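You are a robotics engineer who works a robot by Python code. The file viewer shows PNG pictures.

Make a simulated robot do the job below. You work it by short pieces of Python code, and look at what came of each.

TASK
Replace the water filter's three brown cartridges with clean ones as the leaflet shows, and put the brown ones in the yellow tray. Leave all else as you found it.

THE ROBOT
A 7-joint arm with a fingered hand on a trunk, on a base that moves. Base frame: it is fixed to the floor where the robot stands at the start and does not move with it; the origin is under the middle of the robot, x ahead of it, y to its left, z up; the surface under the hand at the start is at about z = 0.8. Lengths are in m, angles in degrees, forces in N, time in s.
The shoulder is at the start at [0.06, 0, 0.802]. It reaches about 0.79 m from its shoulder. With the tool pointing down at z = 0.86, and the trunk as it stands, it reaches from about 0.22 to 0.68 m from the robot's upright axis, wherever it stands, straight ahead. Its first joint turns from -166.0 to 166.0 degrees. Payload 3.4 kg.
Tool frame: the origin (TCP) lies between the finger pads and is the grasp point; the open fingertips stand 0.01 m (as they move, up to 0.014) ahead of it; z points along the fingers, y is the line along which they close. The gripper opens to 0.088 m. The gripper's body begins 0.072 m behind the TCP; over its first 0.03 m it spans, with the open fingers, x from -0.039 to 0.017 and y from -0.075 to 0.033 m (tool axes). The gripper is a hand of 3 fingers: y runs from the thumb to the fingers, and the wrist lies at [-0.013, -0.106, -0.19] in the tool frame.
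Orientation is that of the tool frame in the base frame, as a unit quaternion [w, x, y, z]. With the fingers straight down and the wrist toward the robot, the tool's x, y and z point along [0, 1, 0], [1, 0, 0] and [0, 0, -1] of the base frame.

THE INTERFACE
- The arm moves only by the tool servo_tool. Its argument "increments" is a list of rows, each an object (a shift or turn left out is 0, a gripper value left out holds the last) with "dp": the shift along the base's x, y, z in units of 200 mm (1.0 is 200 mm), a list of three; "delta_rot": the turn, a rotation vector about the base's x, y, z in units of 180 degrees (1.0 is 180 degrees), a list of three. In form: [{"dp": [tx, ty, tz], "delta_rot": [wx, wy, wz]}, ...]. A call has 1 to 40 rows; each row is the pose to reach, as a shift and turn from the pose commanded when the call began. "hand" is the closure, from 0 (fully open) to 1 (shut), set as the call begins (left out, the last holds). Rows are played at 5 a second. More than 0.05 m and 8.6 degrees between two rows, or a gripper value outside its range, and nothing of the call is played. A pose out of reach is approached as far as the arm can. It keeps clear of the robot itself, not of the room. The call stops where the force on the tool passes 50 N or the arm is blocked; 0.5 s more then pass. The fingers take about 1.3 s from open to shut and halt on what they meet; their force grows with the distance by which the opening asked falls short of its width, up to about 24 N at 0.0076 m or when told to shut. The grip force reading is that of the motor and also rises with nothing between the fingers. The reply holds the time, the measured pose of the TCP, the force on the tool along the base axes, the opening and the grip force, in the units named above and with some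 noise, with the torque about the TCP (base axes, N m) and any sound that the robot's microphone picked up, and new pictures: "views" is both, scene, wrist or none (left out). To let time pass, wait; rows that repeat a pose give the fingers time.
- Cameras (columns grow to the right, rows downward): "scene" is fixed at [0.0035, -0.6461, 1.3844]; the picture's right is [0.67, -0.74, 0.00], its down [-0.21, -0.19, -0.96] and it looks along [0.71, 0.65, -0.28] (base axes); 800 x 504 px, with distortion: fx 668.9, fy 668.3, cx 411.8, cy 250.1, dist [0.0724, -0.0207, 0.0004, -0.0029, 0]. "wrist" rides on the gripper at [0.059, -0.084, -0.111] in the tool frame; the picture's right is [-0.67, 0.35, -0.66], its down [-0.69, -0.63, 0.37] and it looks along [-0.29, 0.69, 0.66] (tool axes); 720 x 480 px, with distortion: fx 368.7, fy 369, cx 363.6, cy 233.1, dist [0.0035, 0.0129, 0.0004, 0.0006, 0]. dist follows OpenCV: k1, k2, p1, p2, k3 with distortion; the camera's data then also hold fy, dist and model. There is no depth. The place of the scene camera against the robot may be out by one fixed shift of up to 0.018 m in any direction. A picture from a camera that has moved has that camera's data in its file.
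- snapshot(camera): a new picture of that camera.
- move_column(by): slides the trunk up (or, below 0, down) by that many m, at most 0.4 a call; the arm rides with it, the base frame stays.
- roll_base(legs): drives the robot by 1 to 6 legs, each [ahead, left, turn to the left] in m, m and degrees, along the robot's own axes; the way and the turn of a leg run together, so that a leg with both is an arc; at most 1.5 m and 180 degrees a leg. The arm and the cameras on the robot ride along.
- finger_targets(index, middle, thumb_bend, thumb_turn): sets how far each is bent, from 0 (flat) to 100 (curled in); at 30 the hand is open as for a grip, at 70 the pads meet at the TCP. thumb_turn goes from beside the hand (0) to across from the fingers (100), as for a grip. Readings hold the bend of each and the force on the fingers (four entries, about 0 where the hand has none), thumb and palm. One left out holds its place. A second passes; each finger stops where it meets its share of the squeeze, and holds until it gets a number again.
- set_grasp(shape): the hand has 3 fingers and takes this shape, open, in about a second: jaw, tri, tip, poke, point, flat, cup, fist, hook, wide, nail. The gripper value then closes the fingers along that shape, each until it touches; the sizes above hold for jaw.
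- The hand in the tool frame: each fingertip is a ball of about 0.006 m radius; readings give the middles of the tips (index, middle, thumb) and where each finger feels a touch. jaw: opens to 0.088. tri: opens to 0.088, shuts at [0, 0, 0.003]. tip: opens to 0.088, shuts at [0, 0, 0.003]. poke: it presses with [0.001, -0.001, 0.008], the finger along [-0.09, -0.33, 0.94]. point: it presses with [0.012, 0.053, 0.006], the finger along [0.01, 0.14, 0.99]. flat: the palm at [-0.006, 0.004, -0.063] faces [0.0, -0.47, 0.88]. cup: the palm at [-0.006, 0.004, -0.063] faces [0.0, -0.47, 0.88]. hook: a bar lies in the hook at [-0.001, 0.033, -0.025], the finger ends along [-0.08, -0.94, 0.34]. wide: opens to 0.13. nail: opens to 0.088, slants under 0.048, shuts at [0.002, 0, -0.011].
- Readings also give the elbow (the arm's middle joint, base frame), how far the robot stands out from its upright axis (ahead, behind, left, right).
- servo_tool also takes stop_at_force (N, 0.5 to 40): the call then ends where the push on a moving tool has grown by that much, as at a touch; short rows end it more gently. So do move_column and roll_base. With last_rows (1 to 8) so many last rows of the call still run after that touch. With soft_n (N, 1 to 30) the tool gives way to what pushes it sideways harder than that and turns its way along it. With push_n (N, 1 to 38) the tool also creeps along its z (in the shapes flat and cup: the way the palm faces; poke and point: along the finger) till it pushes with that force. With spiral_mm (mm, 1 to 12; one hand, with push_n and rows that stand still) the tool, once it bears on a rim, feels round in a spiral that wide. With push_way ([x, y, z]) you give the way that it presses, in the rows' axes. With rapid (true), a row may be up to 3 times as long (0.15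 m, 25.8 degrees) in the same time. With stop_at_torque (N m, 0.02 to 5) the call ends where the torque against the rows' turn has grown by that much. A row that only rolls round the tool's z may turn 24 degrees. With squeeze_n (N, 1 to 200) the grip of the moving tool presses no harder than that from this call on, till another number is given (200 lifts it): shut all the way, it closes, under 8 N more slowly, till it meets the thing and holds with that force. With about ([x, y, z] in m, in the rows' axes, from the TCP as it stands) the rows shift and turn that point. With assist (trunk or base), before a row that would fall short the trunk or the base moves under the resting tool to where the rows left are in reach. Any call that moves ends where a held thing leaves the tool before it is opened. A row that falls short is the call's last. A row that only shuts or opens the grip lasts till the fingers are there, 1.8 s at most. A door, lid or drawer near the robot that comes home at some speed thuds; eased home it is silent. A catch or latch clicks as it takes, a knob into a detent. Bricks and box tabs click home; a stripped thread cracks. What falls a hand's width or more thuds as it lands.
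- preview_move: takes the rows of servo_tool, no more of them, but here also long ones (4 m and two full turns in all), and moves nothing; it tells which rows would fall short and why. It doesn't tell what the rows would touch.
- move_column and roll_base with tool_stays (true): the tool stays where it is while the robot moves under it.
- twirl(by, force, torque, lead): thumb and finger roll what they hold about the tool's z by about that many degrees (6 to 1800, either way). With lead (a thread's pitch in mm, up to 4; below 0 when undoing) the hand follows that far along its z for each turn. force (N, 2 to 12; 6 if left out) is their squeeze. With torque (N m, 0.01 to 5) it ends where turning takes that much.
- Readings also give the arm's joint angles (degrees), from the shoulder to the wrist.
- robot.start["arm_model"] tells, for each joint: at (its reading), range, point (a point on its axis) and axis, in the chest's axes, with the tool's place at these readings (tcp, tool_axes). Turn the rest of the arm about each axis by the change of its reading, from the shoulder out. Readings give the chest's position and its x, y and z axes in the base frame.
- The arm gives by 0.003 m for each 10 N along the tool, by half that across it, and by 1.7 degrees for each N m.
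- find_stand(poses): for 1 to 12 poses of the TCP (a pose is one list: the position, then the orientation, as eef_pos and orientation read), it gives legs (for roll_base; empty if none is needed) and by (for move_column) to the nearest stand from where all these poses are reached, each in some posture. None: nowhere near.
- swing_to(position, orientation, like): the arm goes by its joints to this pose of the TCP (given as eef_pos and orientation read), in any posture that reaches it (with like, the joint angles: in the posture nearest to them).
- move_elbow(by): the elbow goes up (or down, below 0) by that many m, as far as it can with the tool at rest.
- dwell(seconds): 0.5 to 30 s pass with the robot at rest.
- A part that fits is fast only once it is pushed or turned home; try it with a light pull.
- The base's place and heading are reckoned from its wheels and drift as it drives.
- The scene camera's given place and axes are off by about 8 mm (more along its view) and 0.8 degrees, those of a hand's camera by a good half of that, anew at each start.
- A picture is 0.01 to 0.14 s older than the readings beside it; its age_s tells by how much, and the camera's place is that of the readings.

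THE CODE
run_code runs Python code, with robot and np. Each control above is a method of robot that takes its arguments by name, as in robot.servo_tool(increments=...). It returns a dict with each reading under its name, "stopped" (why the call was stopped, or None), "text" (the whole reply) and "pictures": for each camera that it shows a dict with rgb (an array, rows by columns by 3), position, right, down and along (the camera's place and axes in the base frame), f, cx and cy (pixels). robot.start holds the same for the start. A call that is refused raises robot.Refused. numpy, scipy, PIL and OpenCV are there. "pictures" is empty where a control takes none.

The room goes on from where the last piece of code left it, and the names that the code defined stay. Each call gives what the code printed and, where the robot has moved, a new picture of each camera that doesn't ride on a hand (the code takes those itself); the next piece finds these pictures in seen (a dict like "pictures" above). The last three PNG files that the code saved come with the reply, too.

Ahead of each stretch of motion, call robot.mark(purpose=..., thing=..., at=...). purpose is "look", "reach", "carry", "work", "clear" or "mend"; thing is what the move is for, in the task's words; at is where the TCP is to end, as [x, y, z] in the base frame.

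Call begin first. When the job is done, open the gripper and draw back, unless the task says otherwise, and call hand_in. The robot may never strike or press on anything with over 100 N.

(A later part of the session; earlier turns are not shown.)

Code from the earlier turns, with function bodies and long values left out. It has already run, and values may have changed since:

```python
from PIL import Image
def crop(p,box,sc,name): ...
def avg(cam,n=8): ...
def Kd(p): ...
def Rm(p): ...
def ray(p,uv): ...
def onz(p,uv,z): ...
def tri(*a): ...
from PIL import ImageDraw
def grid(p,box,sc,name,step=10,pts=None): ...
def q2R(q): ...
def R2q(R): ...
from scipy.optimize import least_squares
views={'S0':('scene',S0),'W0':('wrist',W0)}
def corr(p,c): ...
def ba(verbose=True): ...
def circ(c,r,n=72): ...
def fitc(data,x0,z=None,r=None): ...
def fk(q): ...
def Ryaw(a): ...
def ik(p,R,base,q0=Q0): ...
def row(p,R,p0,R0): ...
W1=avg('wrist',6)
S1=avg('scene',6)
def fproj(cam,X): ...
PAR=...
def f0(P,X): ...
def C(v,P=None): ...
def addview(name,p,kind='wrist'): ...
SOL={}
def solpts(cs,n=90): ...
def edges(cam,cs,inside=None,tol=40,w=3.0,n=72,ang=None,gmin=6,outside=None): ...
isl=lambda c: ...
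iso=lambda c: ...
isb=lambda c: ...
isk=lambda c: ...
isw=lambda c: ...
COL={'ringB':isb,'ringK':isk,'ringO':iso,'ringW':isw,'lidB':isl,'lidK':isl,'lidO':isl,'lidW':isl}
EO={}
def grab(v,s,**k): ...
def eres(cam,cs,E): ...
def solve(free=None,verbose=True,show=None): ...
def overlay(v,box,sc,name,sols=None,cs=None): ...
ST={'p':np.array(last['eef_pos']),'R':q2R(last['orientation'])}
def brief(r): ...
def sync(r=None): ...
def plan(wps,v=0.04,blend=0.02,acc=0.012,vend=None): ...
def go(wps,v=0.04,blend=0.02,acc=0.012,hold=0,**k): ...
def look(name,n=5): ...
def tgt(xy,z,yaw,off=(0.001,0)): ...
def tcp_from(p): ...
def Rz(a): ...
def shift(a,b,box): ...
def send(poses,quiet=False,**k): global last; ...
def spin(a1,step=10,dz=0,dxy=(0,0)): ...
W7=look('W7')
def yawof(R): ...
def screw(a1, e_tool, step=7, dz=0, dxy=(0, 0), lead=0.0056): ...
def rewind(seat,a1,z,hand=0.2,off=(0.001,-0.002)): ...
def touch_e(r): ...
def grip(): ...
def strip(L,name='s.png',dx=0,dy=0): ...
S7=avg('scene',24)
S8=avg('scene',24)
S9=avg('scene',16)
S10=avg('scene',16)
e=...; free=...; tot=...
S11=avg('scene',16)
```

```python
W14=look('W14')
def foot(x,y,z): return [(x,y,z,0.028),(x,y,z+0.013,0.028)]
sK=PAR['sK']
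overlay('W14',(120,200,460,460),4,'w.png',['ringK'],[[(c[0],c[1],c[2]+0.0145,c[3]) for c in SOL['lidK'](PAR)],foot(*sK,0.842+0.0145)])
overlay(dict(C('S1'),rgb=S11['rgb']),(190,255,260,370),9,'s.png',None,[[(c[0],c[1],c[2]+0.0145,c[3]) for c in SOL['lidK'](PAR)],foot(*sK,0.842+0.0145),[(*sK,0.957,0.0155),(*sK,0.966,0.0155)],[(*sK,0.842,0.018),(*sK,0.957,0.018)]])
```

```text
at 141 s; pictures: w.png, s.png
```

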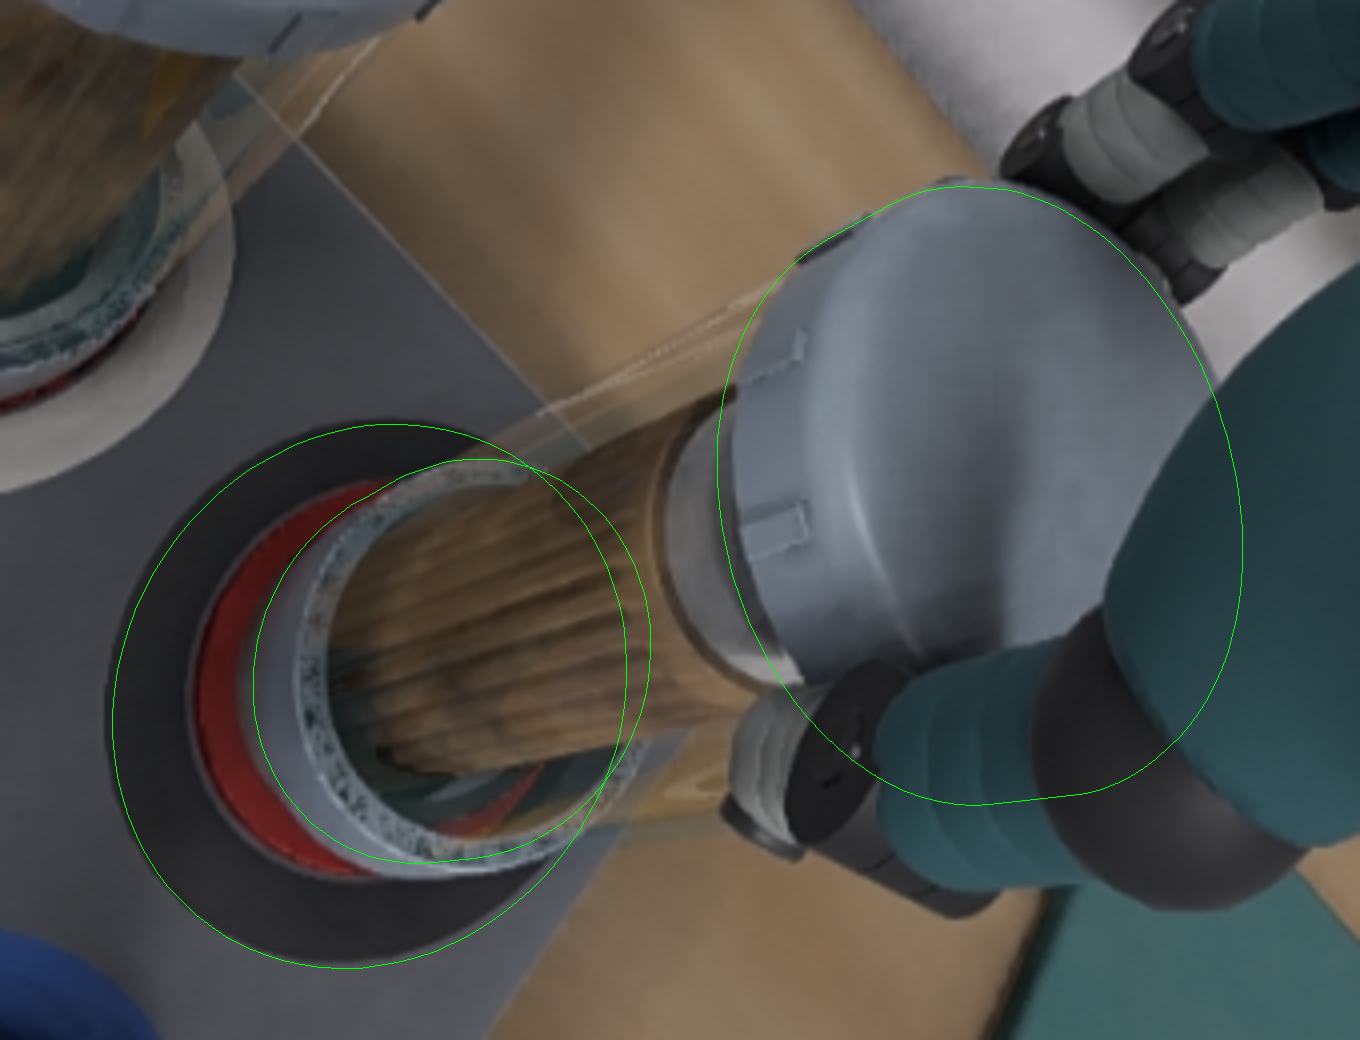

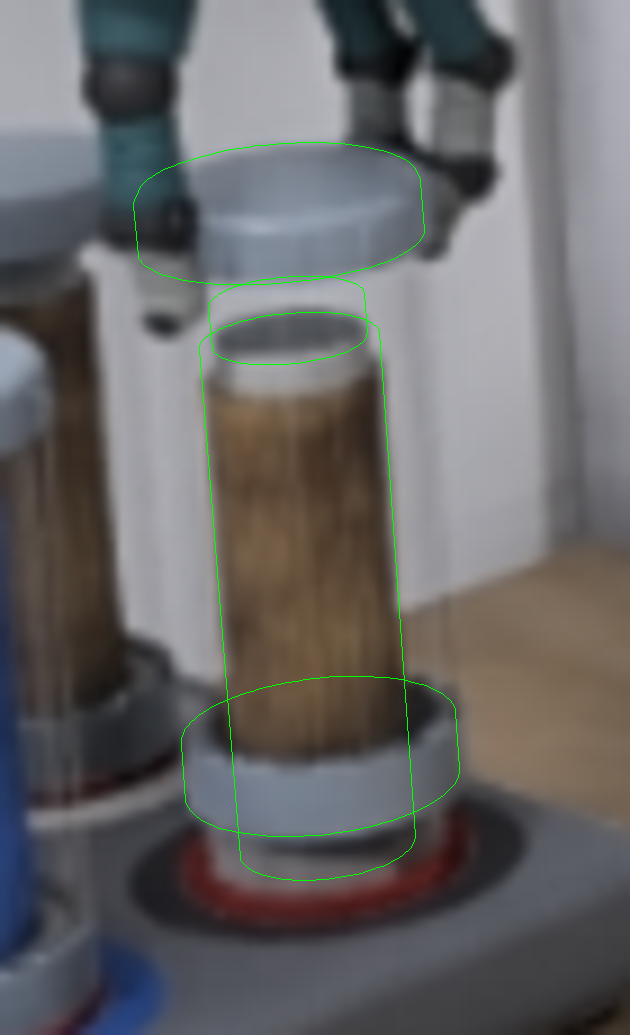

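```python
grid(W7,(330,0,470,130),6,'w.png',10); grid(S1,(275,255,345,295),12,'s.png',5); grid(W1,(410,100,470,190),9,'w2.png',5)
```

```text
at 141 s; pictures: w.png, s.png, w2.png
```

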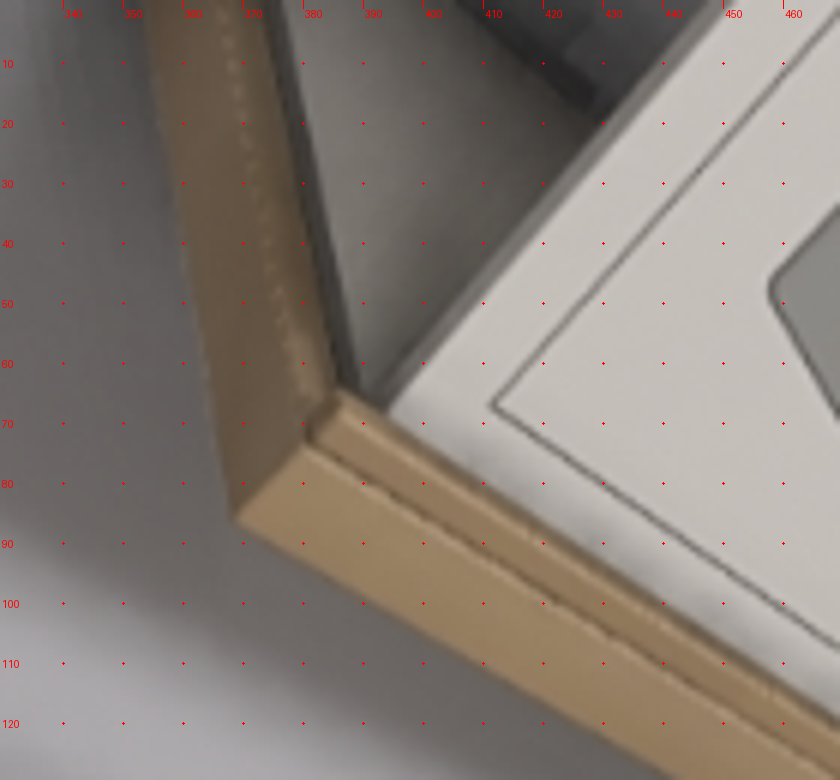

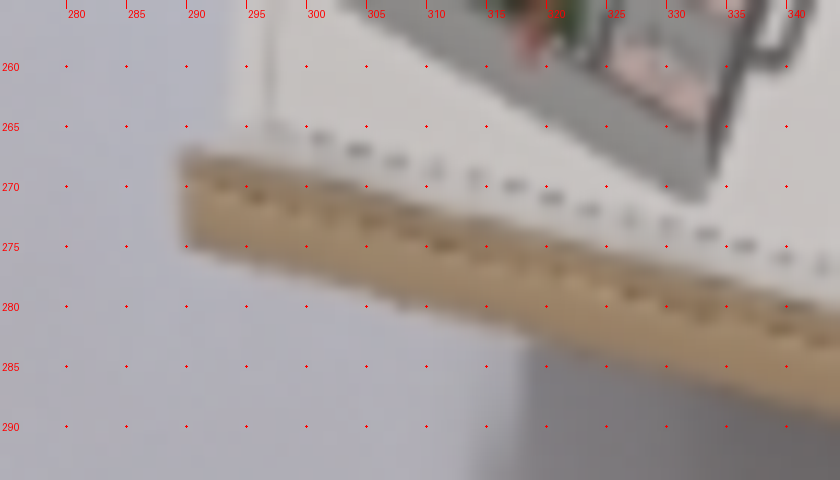

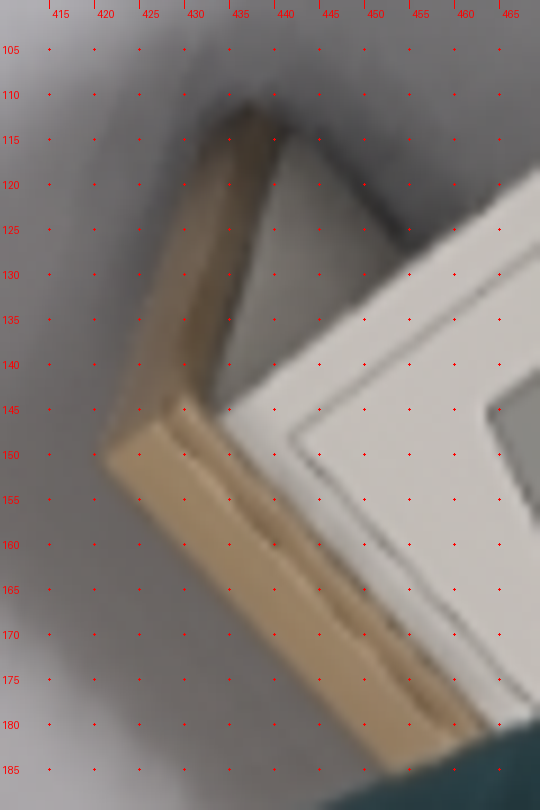

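```python
print(tri((C('W7'),(368,86)),(C('S1'),(289.7,275.2)),(C('W1'),(421,150.5))))
print(tri((C('W7'),(386,64.5)),(C('S1'),(289.5,267)),(C('W1'),(430,143.5))))
print(onz(C('S1'),(771,403),0.971), tri((C('W7'),(411.3,67)),(C('S1'),(296.7,265.2)),(C('W1'),(441.7,148))))
PARK=np.array([0.675,0.25])
p=ST['p']
wps=[(p+[0.0005,0.0015,0.02],14,0.015),(p+[0.0005,0.0015,0.145],14,0.03),([*PARK,p[2]+0.13],10),([*PARK,0.938],10)]
ps=plan(wps,blend=0.02); print(len(ps)); print(np.array([q[0] for q in ps]).round(3))
print(robot.preview_move(increments=[row(p,R,ST['p'],ST['R']) for p,R in ps])['text'])
```

```text
(array([0.7785, 0.4432, 0.9616]), [0.0004, 0.0007, 0.0003])
(array([0.7797, 0.4442, 0.9784]), [0.0008, 0.0005, 0.0004])
[ 0.85520571 -0.43229642  0.971     ] (array([0.7855, 0.428 , 0.9842]), [0.0004, 0.0003, 0.0002])
18
[[0.634 0.466 0.989]
 [0.634 0.466 1.004]
 [0.634 0.466 1.028]
 [0.634 0.466 1.056]
 [0.634 0.466 1.085]
 [0.634 0.466 1.112]
 [0.638 0.446 1.122]
 [0.645 0.409 1.119]
 [0.652 0.372 1.117]
 [0.659 0.334 1.114]
 [0.666 0.297 1.112]
 [0.673 0.26  1.108]
 [0.675 0.25  1.08 ]
 [0.675 0.25  1.042]
 [0.675 0.25  1.004]
 [0.675 0.25  0.971]
 [0.675 0.25  0.949]
 [0.675 0.25  0.938]]
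every row is in reach
fingertips at the last pose, as now bent (base frame): [[0.701, 0.259, 0.936], [0.705, 0.244, 0.936], [0.643, 0.243, 0.937]]
at 141 s; pictures: scene
```

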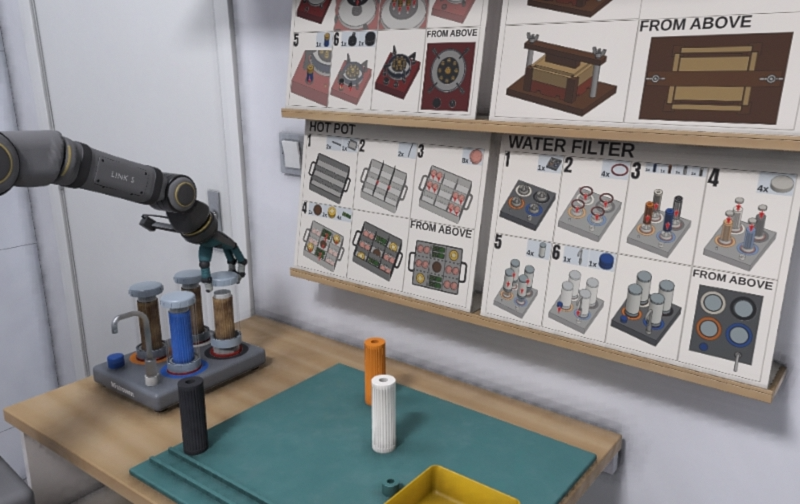

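```python
robot.mark(purpose='carry',thing='housing of the black seat',at=[*PARK,0.928])
r=send(ps)
def down(dz,step=0.003,f=3,**k):
    n=int(np.ceil(dz/step)); p0=ST['p'].copy()
    return send([(p0-[0,0,dz*(i+1)/n],ST['R']) for i in range(n)],stop_at_force=f,**k)
W15=look('W15'); crop(W15,(0,0,720,480),2,'w.png')
r=down(0.018,0.002,f=2.5)
```

```text
{'time_s': 144.9, 'stopped': None, 'eef_pos': [0.6742, 0.2504, 0.9383], 'ft_force': [0.4, 0.3, -0.5], 'moment': [0.01, -0.01, -0.01], 'gripper_width': 0.0427, 'gripper_force': 23.9, 'finger forces': [14.5, 9.1, 0.1, 0.0, 23.3, 0.1], 'joint angles': [4.6, 36.7, -6.6, 79.1, 28.6, 31.4, -38.0]} yaw 9.8 z [ 0.002 -0.001 -1.   ]
   > touch: [[0.0039, 0.0246, 0.0026], [-0.009, 0.0246, 0.0033], [-0.0019, -0.0292, 0.0011]]
   > joints allow a turn about the tool's z of: [100.0, -50.0]
{'time_s': 146.7, 'stopped': "stopped in row 7: the force on the tool changed by as much as was asked; the commanded pose now lies on the row's line, as far along as the tool got", 'eef_pos': [0.6748, 0.2492, 0.9313], 'ft_force': [-0.3, 0.1, -0.9], 'moment': [0.03, -0.04, 0.0], 'gripper_width': 0.0427, 'gripper_force': 23.6, 'finger forces': [14.8, 9.0, 0.0, 0.0, 23.3, 0.0], 'joint angles': [5.1, 37.5, -6.0, 79.4, 29.0, 30.4, -38.7]} yaw 9.8 z [ 0.002 -0.001 -1.   ]
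   > touch: [[0.0045, 0.025, 0.0025], [-0.0096, 0.0244, 0.0035], [0.0002, -0.029, 0.001]]
   > joints allow a turn about the tool's z of: [100.0, -60.0]
   > stopped in row 7: the force on the tool changed by as much as was asked; the commanded pose now lies on the row's line, as far along as the tool got
at 147 s; pictures: scene, w.png
```

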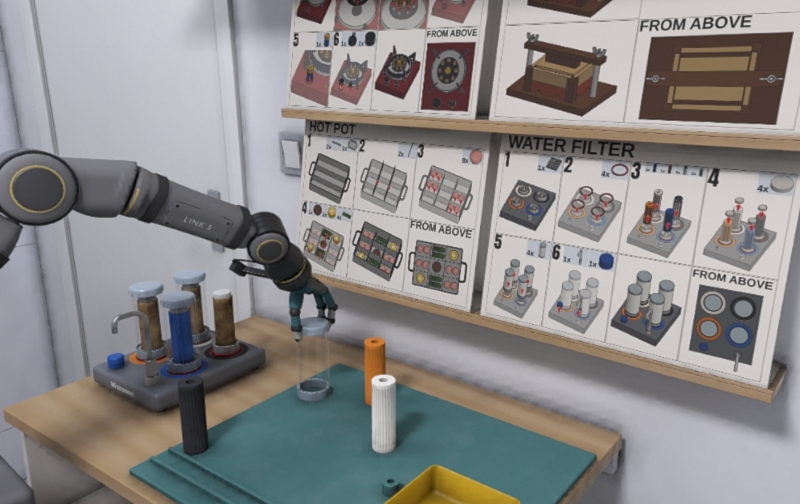

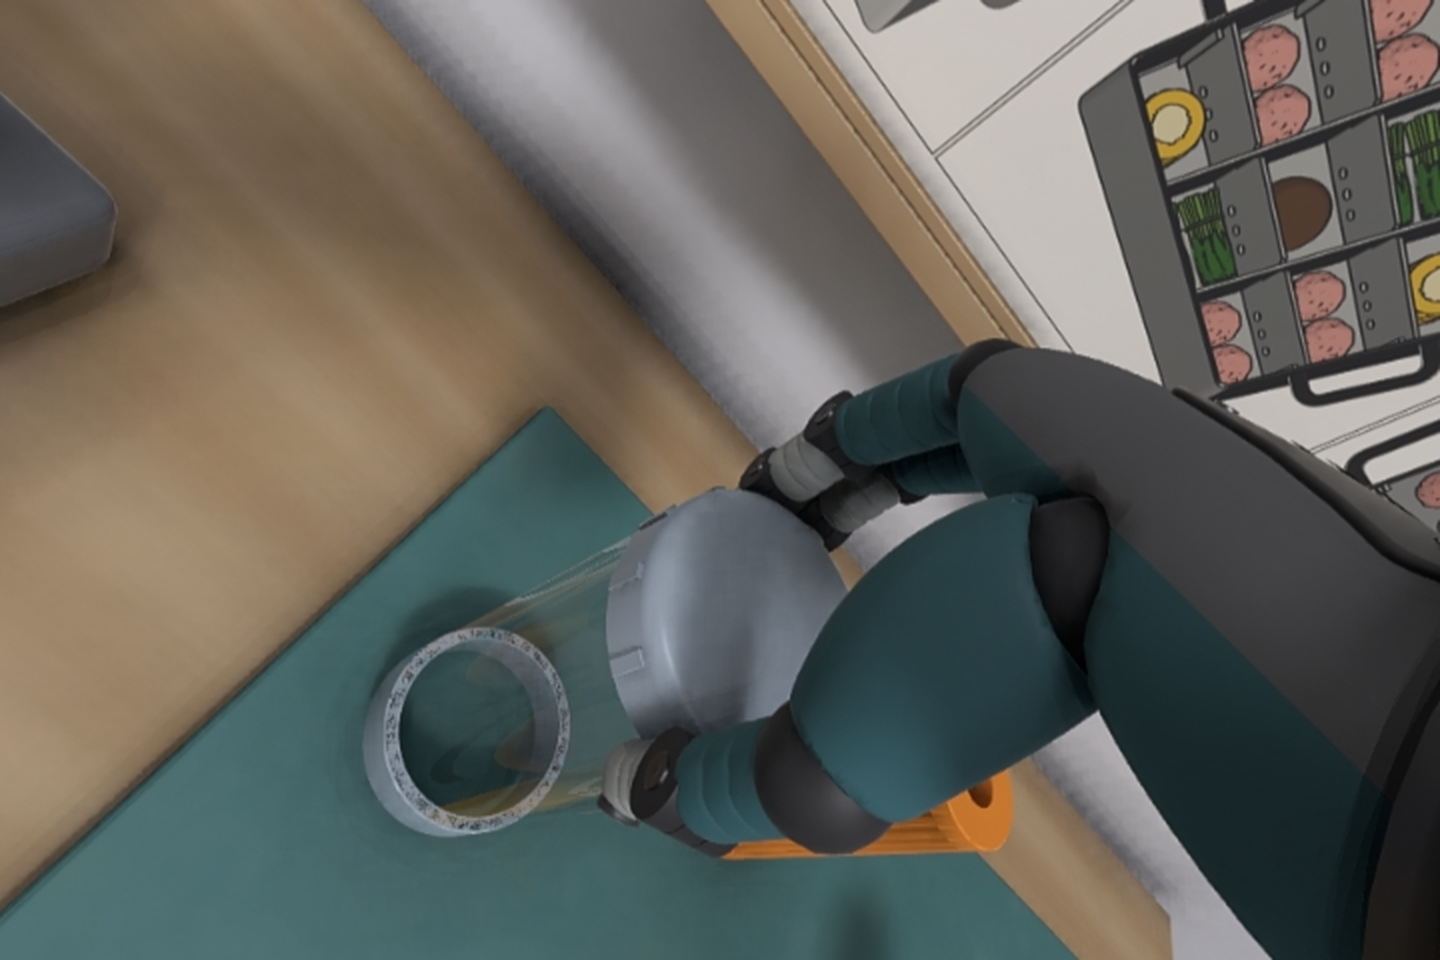

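```python
sync(); 
r=send([(ST['p']-[0,0,0.002],ST['R'])]*2)
HOUS={'z':r['eef_pos'][2],'p':np.array(r['eef_pos'])}
robot.mark(purpose='clear',thing='housing of the black seat',at=[*PARK,0.98])
p=ST['p'].copy()
r=send([(p,ST['R'])],hand=0.2,quiet=True)
robot.mark(purpose='reach',thing='grey disc on the brown cartridge',at=[*PAR['sK'],0.96])
r=go([(p+[0,0,0.05],10,0.03),(np.r_[PAR['sK']+[0,-0.07],1.03],35),(tgt(PAR['sK'],1.0,40,(0.001,-0.001)),40)],blend=0.025)
W16=look('W16'); 
overlay('W16',(120,200,460,460),4,'w.png',['ringK'],[[(*sK,0.950,0.0155),(*sK,0.959,0.0155)],[(*sK,0.842,0.017),(*sK,0.950,0.017)]])
S12=avg('scene',8)
```

```text
{'time_s': 147.4, 'stopped': None, 'eef_pos': [0.6751, 0.2494, 0.931], 'ft_force': [-0.2, -0.2, 2.4], 'moment': [0.0, -0.01, -0.02], 'gripper_width': 0.0427, 'gripper_force': 23.5, 'finger forces': [14.4, 8.7, 0.0, 0.1, 23.5, 0.0], 'joint angles': [5.1, 37.7, -5.9, 79.3, 29.0, 30.4, -38.7]} yaw 9.8 z [ 0.004 -0.001 -1.   ]
   > touch: [[0.003, 0.0251, 0.0026], [-0.0088, 0.0246, 0.0025], [-0.0017, -0.0292, 0.0015]]
   > joints allow a turn about the tool's z of: [100.0, -60.0]
{'time_s': 151.9, 'stopped': None, 'eef_pos': [0.6329, 0.4627, 0.9998], 'ft_force': [0.0, -0.5, 0.5], 'moment': [-0.02, -0.03, 0.01], 'gripper_width': 0.0715, 'gripper_force': 0.1, 'finger forces': [0.0, 0.0, 0.0, 0.0, 0.0, 0.0], 'joint angles': [-8.8, 31.1, 3.2, 76.0, 22.3, 41.7, -40.9]} yaw 39.8 z [ 0.002 -0.005 -1.   ]
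   > joints allow a turn about the tool's z of: [110.0, -50.0]
at 152 s; pictures: scene, w.png
```

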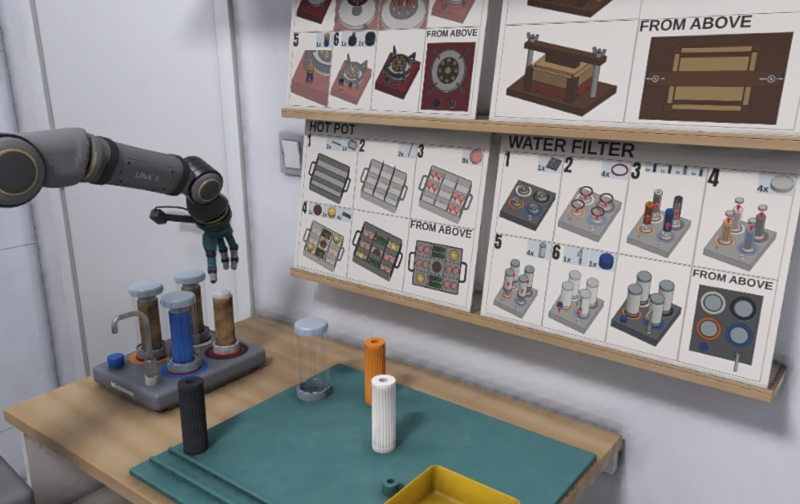

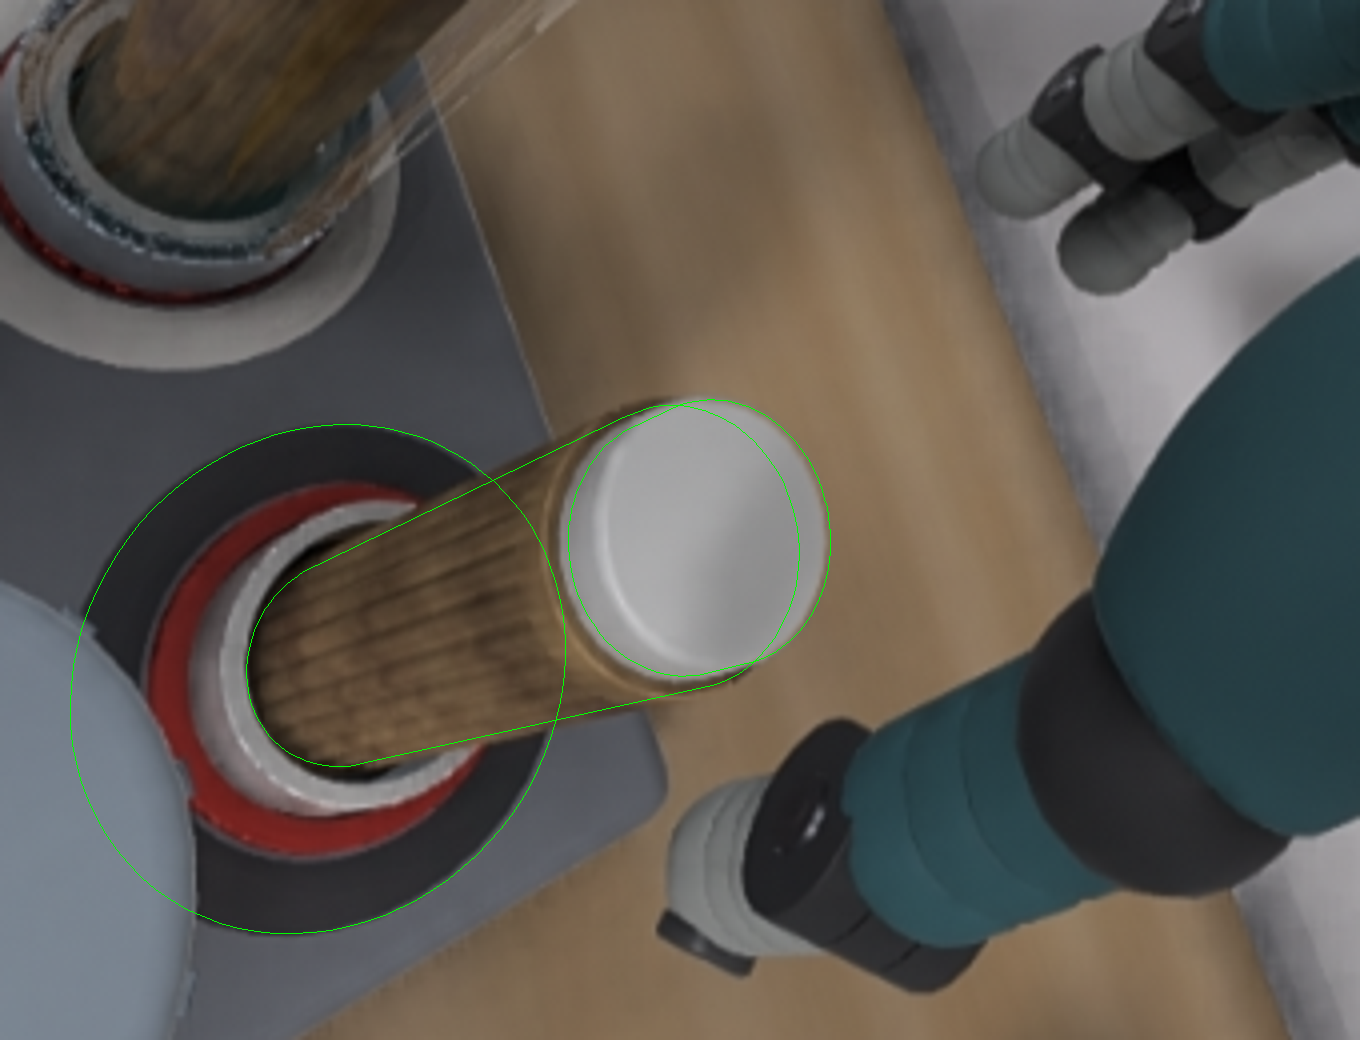

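```python
views['S12']=('scene',S12)
for v in ['W3','W4','W5','W6','W8','W9','W10','W11']:
    for k in [k for k in EO if k[0]==v]: del EO[k]
PAR['disc']=np.array([0.950,0.959,0.0158]); PAR['cart']=np.array([0.018])
def discS(x,y,z0,z1,r): return [(x,y,z0,r),(x,y,z1-0.0012,r),(x,y,z1,r-0.0012)]
SOL['discK']=lambda P:discS(*P['sK'],*P['disc'])
SOL['cartK']=lambda P:[(*P['sK'],0.842,P['cart'][0]),(*P['sK'],P['disc'][0],P['cart'][0])]
isg=lambda c:np.ptp(c)<14 and c.min()>85
isbr=lambda c:c[0]>c[2]*1.35 and c[0]<135
LI=lambda c:c[2]>c[0]+6 and c[2]>95
def gcol(s): return LI if s.startswith('lid') else (lambda c:c.min()>90) if s=='ringW' else (lambda c:c.max()<75 and np.ptp(c)<14) if s=='ringK' else COL[s]
for w in (3,2):
    for s in ('ringK','ringW','lidW','lidB','ringO'): grab('W16',s,w=w,inside=gcol(s))
    grab('W16','discK',w=w,inside=isg,outside=lambda c:c[0]>c[2]*1.15)
    grab('W16','cartK',w=w,inside=isbr,ang=[(70,85),(235,252)])
    grab('S12','discK',w=1.5,ang=[(60,120),(240,300)])
    solve(verbose=w==2,show=['sK','sW','sO','sB','disc','cart','ring','lid'])
overlay('W16',(120,260,380,460),5,'w.png',['ringK','discK','cartK'])
overlay('S12',(200,275,250,315),20,'s.png',['discK','cartK'])
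```

```text
('e', 'W2', 'lidO') 18 1.19
scene [-20.2   2.3  14.4] [-0.59  0.73  0.31] [3.1 1.7 2.5]
wrist [-0.9 -4.3  0.9] [-0.09 -0.02 -0.33] [0.5 0.4 0.5]
sB [0.5413 0.4505] [0.3 0.3]
sK [0.6336 0.4614] [0.3 0.3]
sO [0.53   0.5457] [0.3 0.3]
sW [0.6223 0.5567] [0.3 0.3]
ring [0.8393 0.0409] [0.7 0.1]
lid [0.9649 0.9784 0.0285] [0.6 0.6 0.1]
disc [0.9507 0.9599 0.0159] [0.7 0.7 0.1]
cart [0.0179] [0.1]
at 152 s; pictures: w.png, s.png
```

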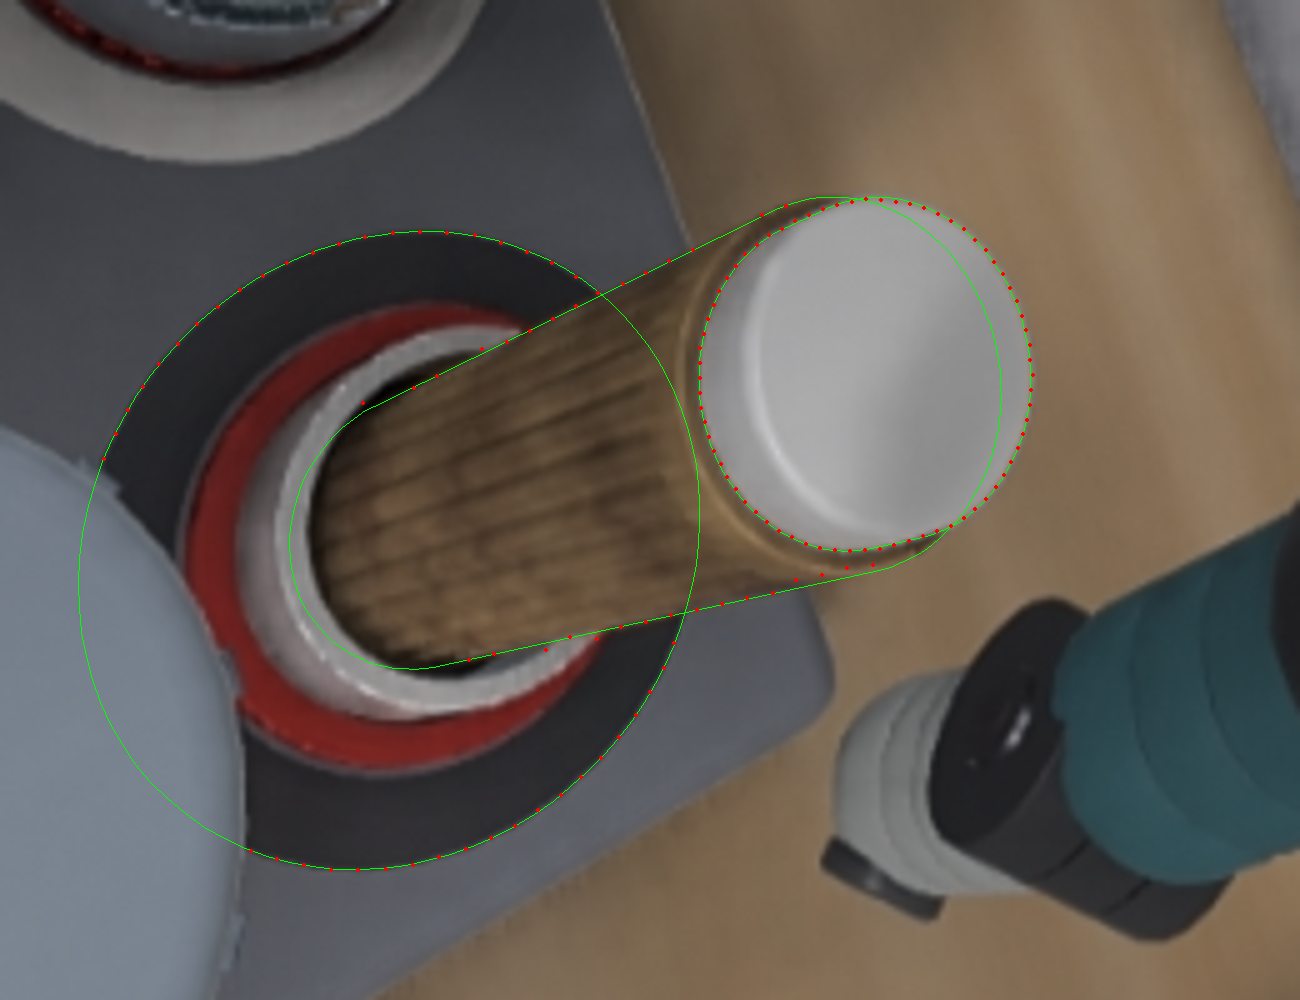

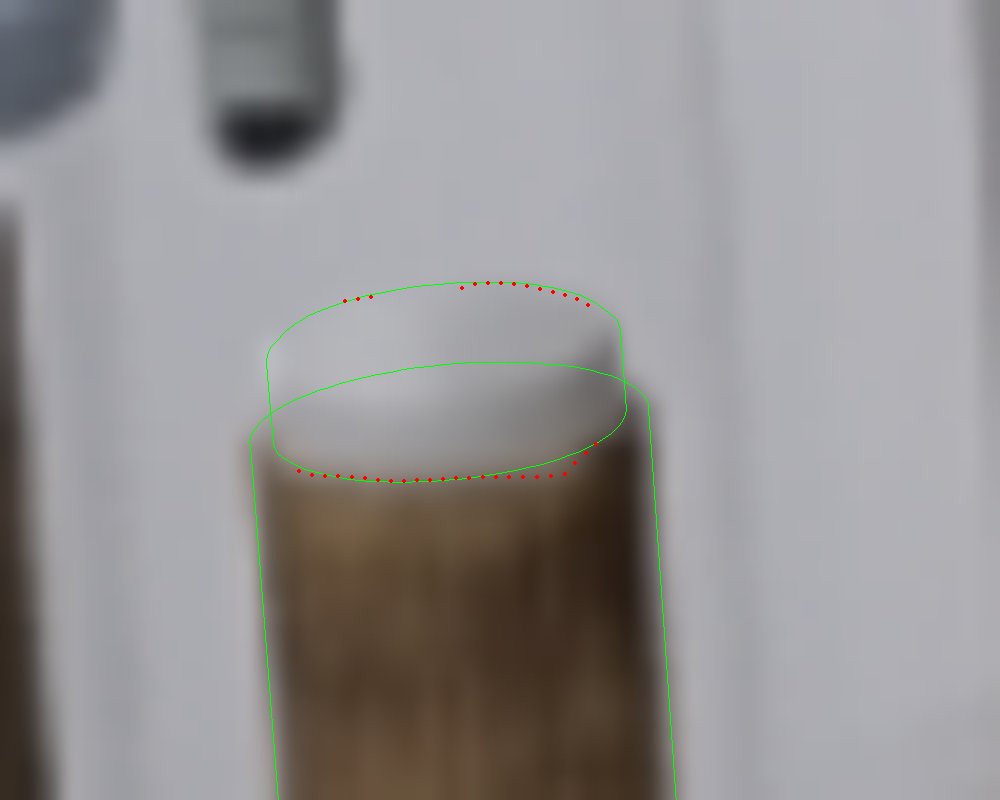

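```python
sK=PAR['sK']
def fixz():  # shift the book-kept pose so that it agrees with the measured one
    sync()
t=tgt(sK,0.9597,40,(0.001,0.0))
r=go([(t,40)],v=0.02,hand=0.42,hold=1)
print((np.array(r['eef_pos'])-t)*1000, r['fingertips'])
W17=look('W17'); overlay('W17',(220,200,480,440),5,'w.png',['discK'])
```

```text
{'time_s': 153.2, 'stopped': None, 'eef_pos': [0.6329, 0.4623, 0.9584], 'ft_force': [0.1, -0.5, -0.5], 'moment': [-0.01, 0.01, 0.0], 'gripper_width': 0.0472, 'gripper_force': 0.0, 'finger forces': [0.1, 0.0, 0.0, 0.0, 0.0, 0.1], 'joint angles': [-7.5, 33.5, 5.0, 80.3, 24.0, 35.3, -44.2]} yaw 39.8 z [ 0.002 -0.005 -1.   ]
   > joints allow a turn about the tool's z of: [110.0, -50.0]
[-0.1013781   0.15135602 -1.3       ] [[0.0052, 0.0299, 0.0036], [-0.0091, 0.0305, 0.0032], [-0.0005, -0.0284, 0.0029]]
at 153 s; pictures: scene, w.png
```

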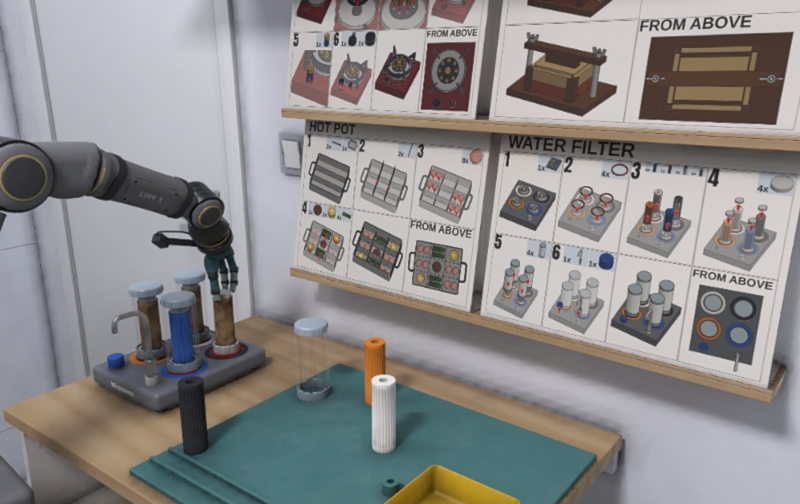

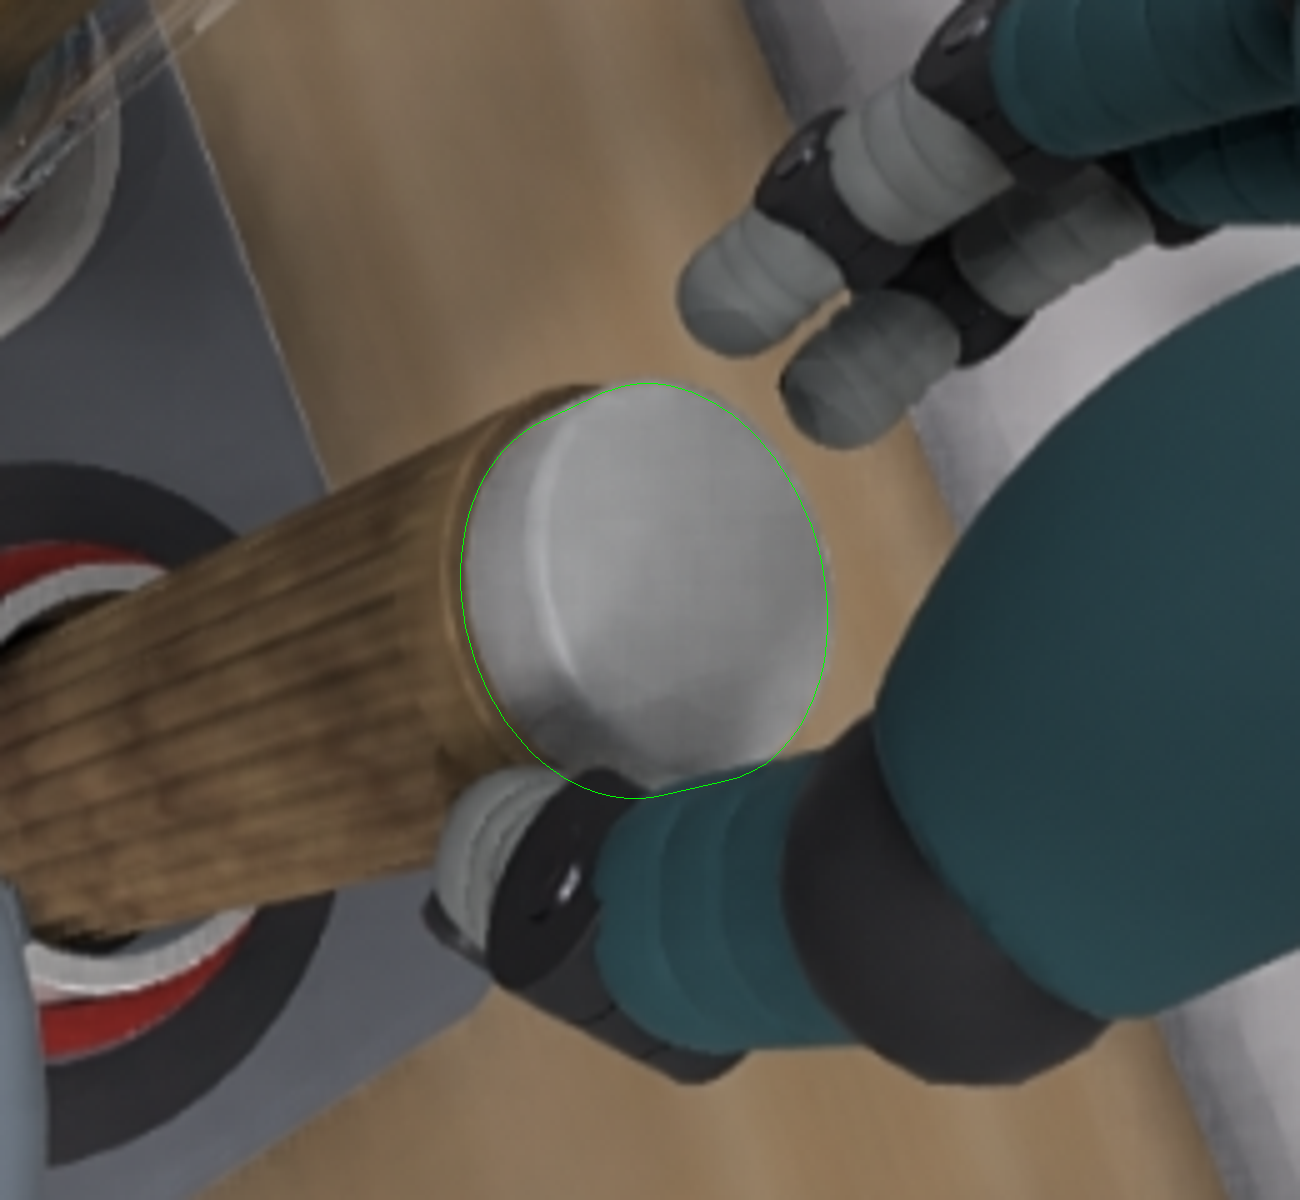

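```python
p=ST['p']+[0,0,0.001]
r=send([(p,ST['R'])]*3,hand=1.0,squeeze_n=8)
print(r['fingertips'])
if sum(r['finger forces'][:2])<4: r=send([(p,ST['R'])]*2)
DG={'z':r['eef_pos'][2]}
robot.mark(purpose='carry',thing='grey disc',at=[0.60,0.13,0.817])
r=send([(p+[0,0,0.004*i],ST['R']) for i in range(1,6)],stop_at_force=7)
W18=look('W18'); crop(W18,(220,200,480,440),4,'w.png')
S13=avg('scene',8); crop(S13,(195,255,255,315),14,'s.png')
```

```text
{'time_s': 154.4, 'stopped': None, 'eef_pos': [0.633, 0.4628, 0.9601], 'ft_force': [-0.3, 0.1, 0.2], 'moment': [-0.02, 0.02, 0.01], 'gripper_width': 0.0235, 'gripper_force': 2.7, 'finger forces': [1.7, 1.0, 0.1, 0.1, 2.4, 0.1], 'joint angles': [-7.6, 33.3, 4.9, 80.2, 23.9, 35.5, -44.1]} yaw 39.8 z [ 0.002 -0.005 -1.   ]
   > mean force: [0.08, -0.01, 0.36]
   > touch: [[0.0046, 0.014, 0.004], [-0.0071, 0.013, 0.0036], [0.0003, -0.0161, 0.004]]
   > joints allow a turn about the tool's z of: [110.0, -50.0]
[[0.0041, 0.0186, 0.004], [-0.0093, 0.0171, 0.0037], [-0.0005, -0.021, 0.0026]]
{'time_s': 155.0, 'stopped': None, 'eef_pos': [0.633, 0.4627, 0.9599], 'ft_force': [0.2, -0.3, -0.1], 'moment': [-0.03, 0.01, -0.01], 'gripper_width': 0.0252, 'gripper_force': 6.5, 'finger forces': [4.0, 1.6, 0.0, 0.1, 5.5, 0.0], 'joint angles': [-7.6, 33.3, 4.9, 80.2, 24.0, 35.5, -44.1]} yaw 39.8 z [ 0.002 -0.005 -1.   ]
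   > mean force: [-0.1, 0.1, 0.21]
   > touch: [[0.0049, 0.0159, 0.0041], [-0.0074, 0.0131, 0.0039], [0.0008, -0.0164, 0.0028]]
   > joints allow a turn about the tool's z of: [110.0, -50.0]
{'time_s': 156.6, 'stopped': None, 'eef_pos': [0.6341, 0.4617, 0.9801], 'ft_force': [-0.4, 0.3, -0.1], 'moment': [0.02, 0.01, 0.03], 'gripper_width': 0.0241, 'gripper_force': 7.7, 'finger forces': [5.0, 2.3, 0.0, 0.0, 7.4, 0.0], 'joint angles': [-8.2, 32.3, 4.2, 78.0, 22.9, 38.5, -42.3]} yaw 39.8 z [ 0.002 -0.005 -1.   ]
   > touch: [[0.0028, 0.0133, 0.0038], [-0.0082, 0.0124, 0.0034], [-0.0003, -0.0159, 0.0025]]
   > joints allow a turn about the tool's z of: [110.0, -50.0]
at 157 s; pictures: scene, w.png, s.png
```

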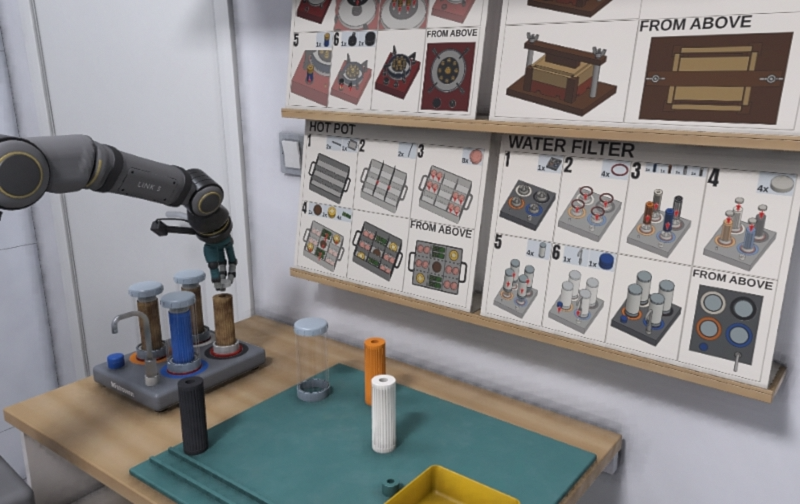

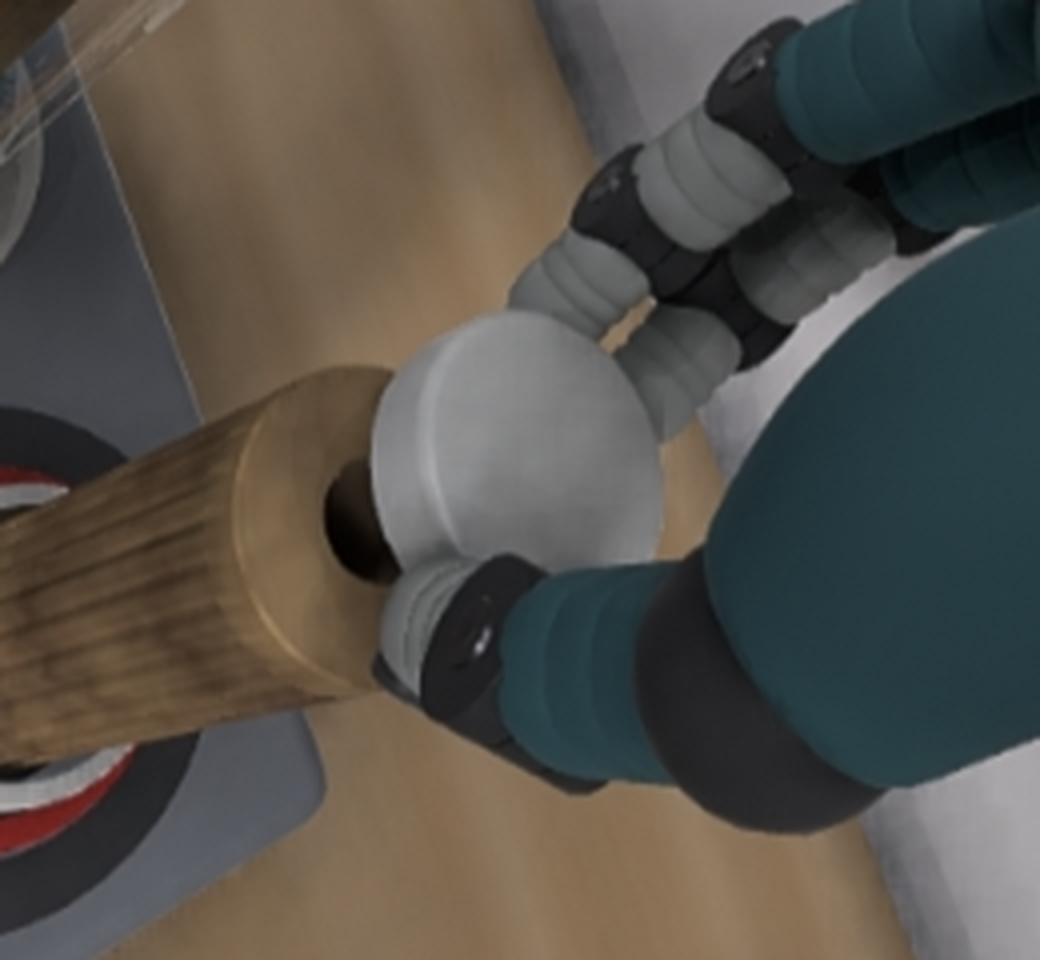

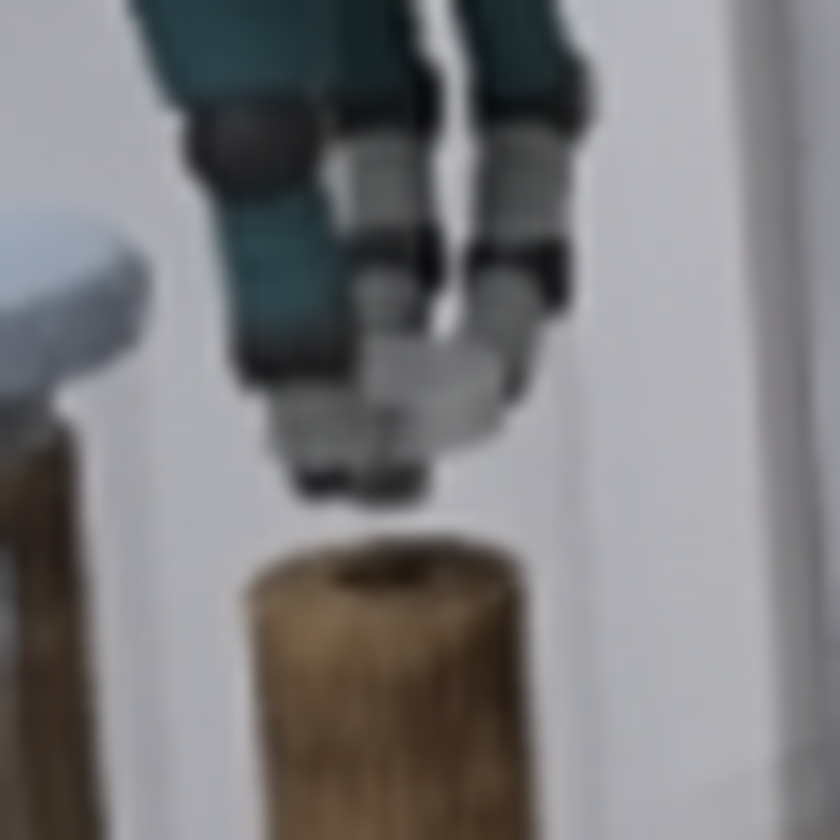

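```python
_solpts=solpts
def solpts(cs,n=90):
    if isinstance(cs,dict):
        ax=np.array([cs['t'][0],cs['t'][1],1.]);ax/=np.linalg.norm(ax); u=np.cross([0,1,0],ax);u/=np.linalg.norm(u);v=np.cross(ax,u)
        a=np.linspace(0,2*np.pi,n,endpoint=False)[:,None]
        return np.concatenate([cs['p']+ax*h+r*(np.cos(a)*u+np.sin(a)*v) for h,r in cs['prof']])
    return _solpts(cs,n)
def body(x,prof): return {'p':np.array(x[:3]),'t':x[3:5],'prof':prof}
def fitbody(items,x0,prof,sig=(.01,.01,.005,.05,.05),ws=(5,3,2)):
    # items: list of (cam, dict(edge options), optional own profile)
    x=np.array(x0,float);x0=x.copy()
    for w in ws:
        Es=[edges(it[0],body(x,it[2] if len(it)>2 else prof),w=w,**it[1]) for it in items]
        def f(x): return np.r_[np.concatenate([eres(it[0],body(x,it[2] if len(it)>2 else prof),E)/0.4 for it,E in zip(items,Es) if len(E)]),(x-x0)/np.array(sig)]
        o=least_squares(f,x,loss='cauchy',f_scale=w/2,x_scale=[.001,.001,.001,.02,.02]);x=o.x
    sd=np.sqrt(np.diag(np.linalg.inv(o.jac.T@o.jac)))
    print('fit',x[:3].round(4),'tilt',np.degrees(x[3:]).round(1),'sd',(sd[:3]*1000).round(1),np.degrees(sd[3:]).round(1),'n',[len(E) for E in Es],'med',np.median(np.abs(o.fun[:-5])*0.4).round(2))
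    return x,Es
def show(cam,box,sc,name,bodies,Es=()):
    overlay(cam,box,sc,name,None,bodies); im=Image.open(name);d=ImageDraw.Draw(im)
    for E in Es:
        for u,w in E[:,:2]:
            X=(u+.5-box[0])*sc;Y=(w+.5-box[1])*sc;d.ellipse([X-1.5,Y-1.5,X+1.5,Y+1.5],fill=(255,0,0))
    im.save(name)
def SC(s): return corr(s,PAR['scene'])
def intool(v,X):
    p,R=tcp_from(views[v][1]); return R.T@(np.array(X)-p)
DISC=[(0,0.0159),(0.008,0.0159),(0.0092,0.0147)]
xd,Es=fitbody([(C('W18'),dict(inside=isg,ang=[(-40,30),(150,265)]))],[*sK,0.971,0,0],DISC)
print(intool('W18',xd[:3]))
show(C('W18'),(280,250,420,380),8,'w.png',[body(xd,DISC)],Es)
show(SC(S13),(205,270,245,305),22,'s.png',[body(xd,DISC),body(xd,[(0,0.0055),(-0.012,0.0055)])])
grid(W7,(550,415,600,460),14,'w2.png',5)
print(tri((C('S1'),(390,480.5)),(C('W7'),(579,439))))
```

```text
fit [0.6357 0.4622 0.9707] tilt [-0.3  1.7] sd [0.9 0.1 0.9] [1.1 0.9] n [41] med 0.09
[-0.00152133 -0.00055992  0.00851592]
(array([ 0.5671, -0.0523,  0.8257]), [0.0005, 0.0005])
at 157 s; pictures: w.png, s.png, w2.png
```

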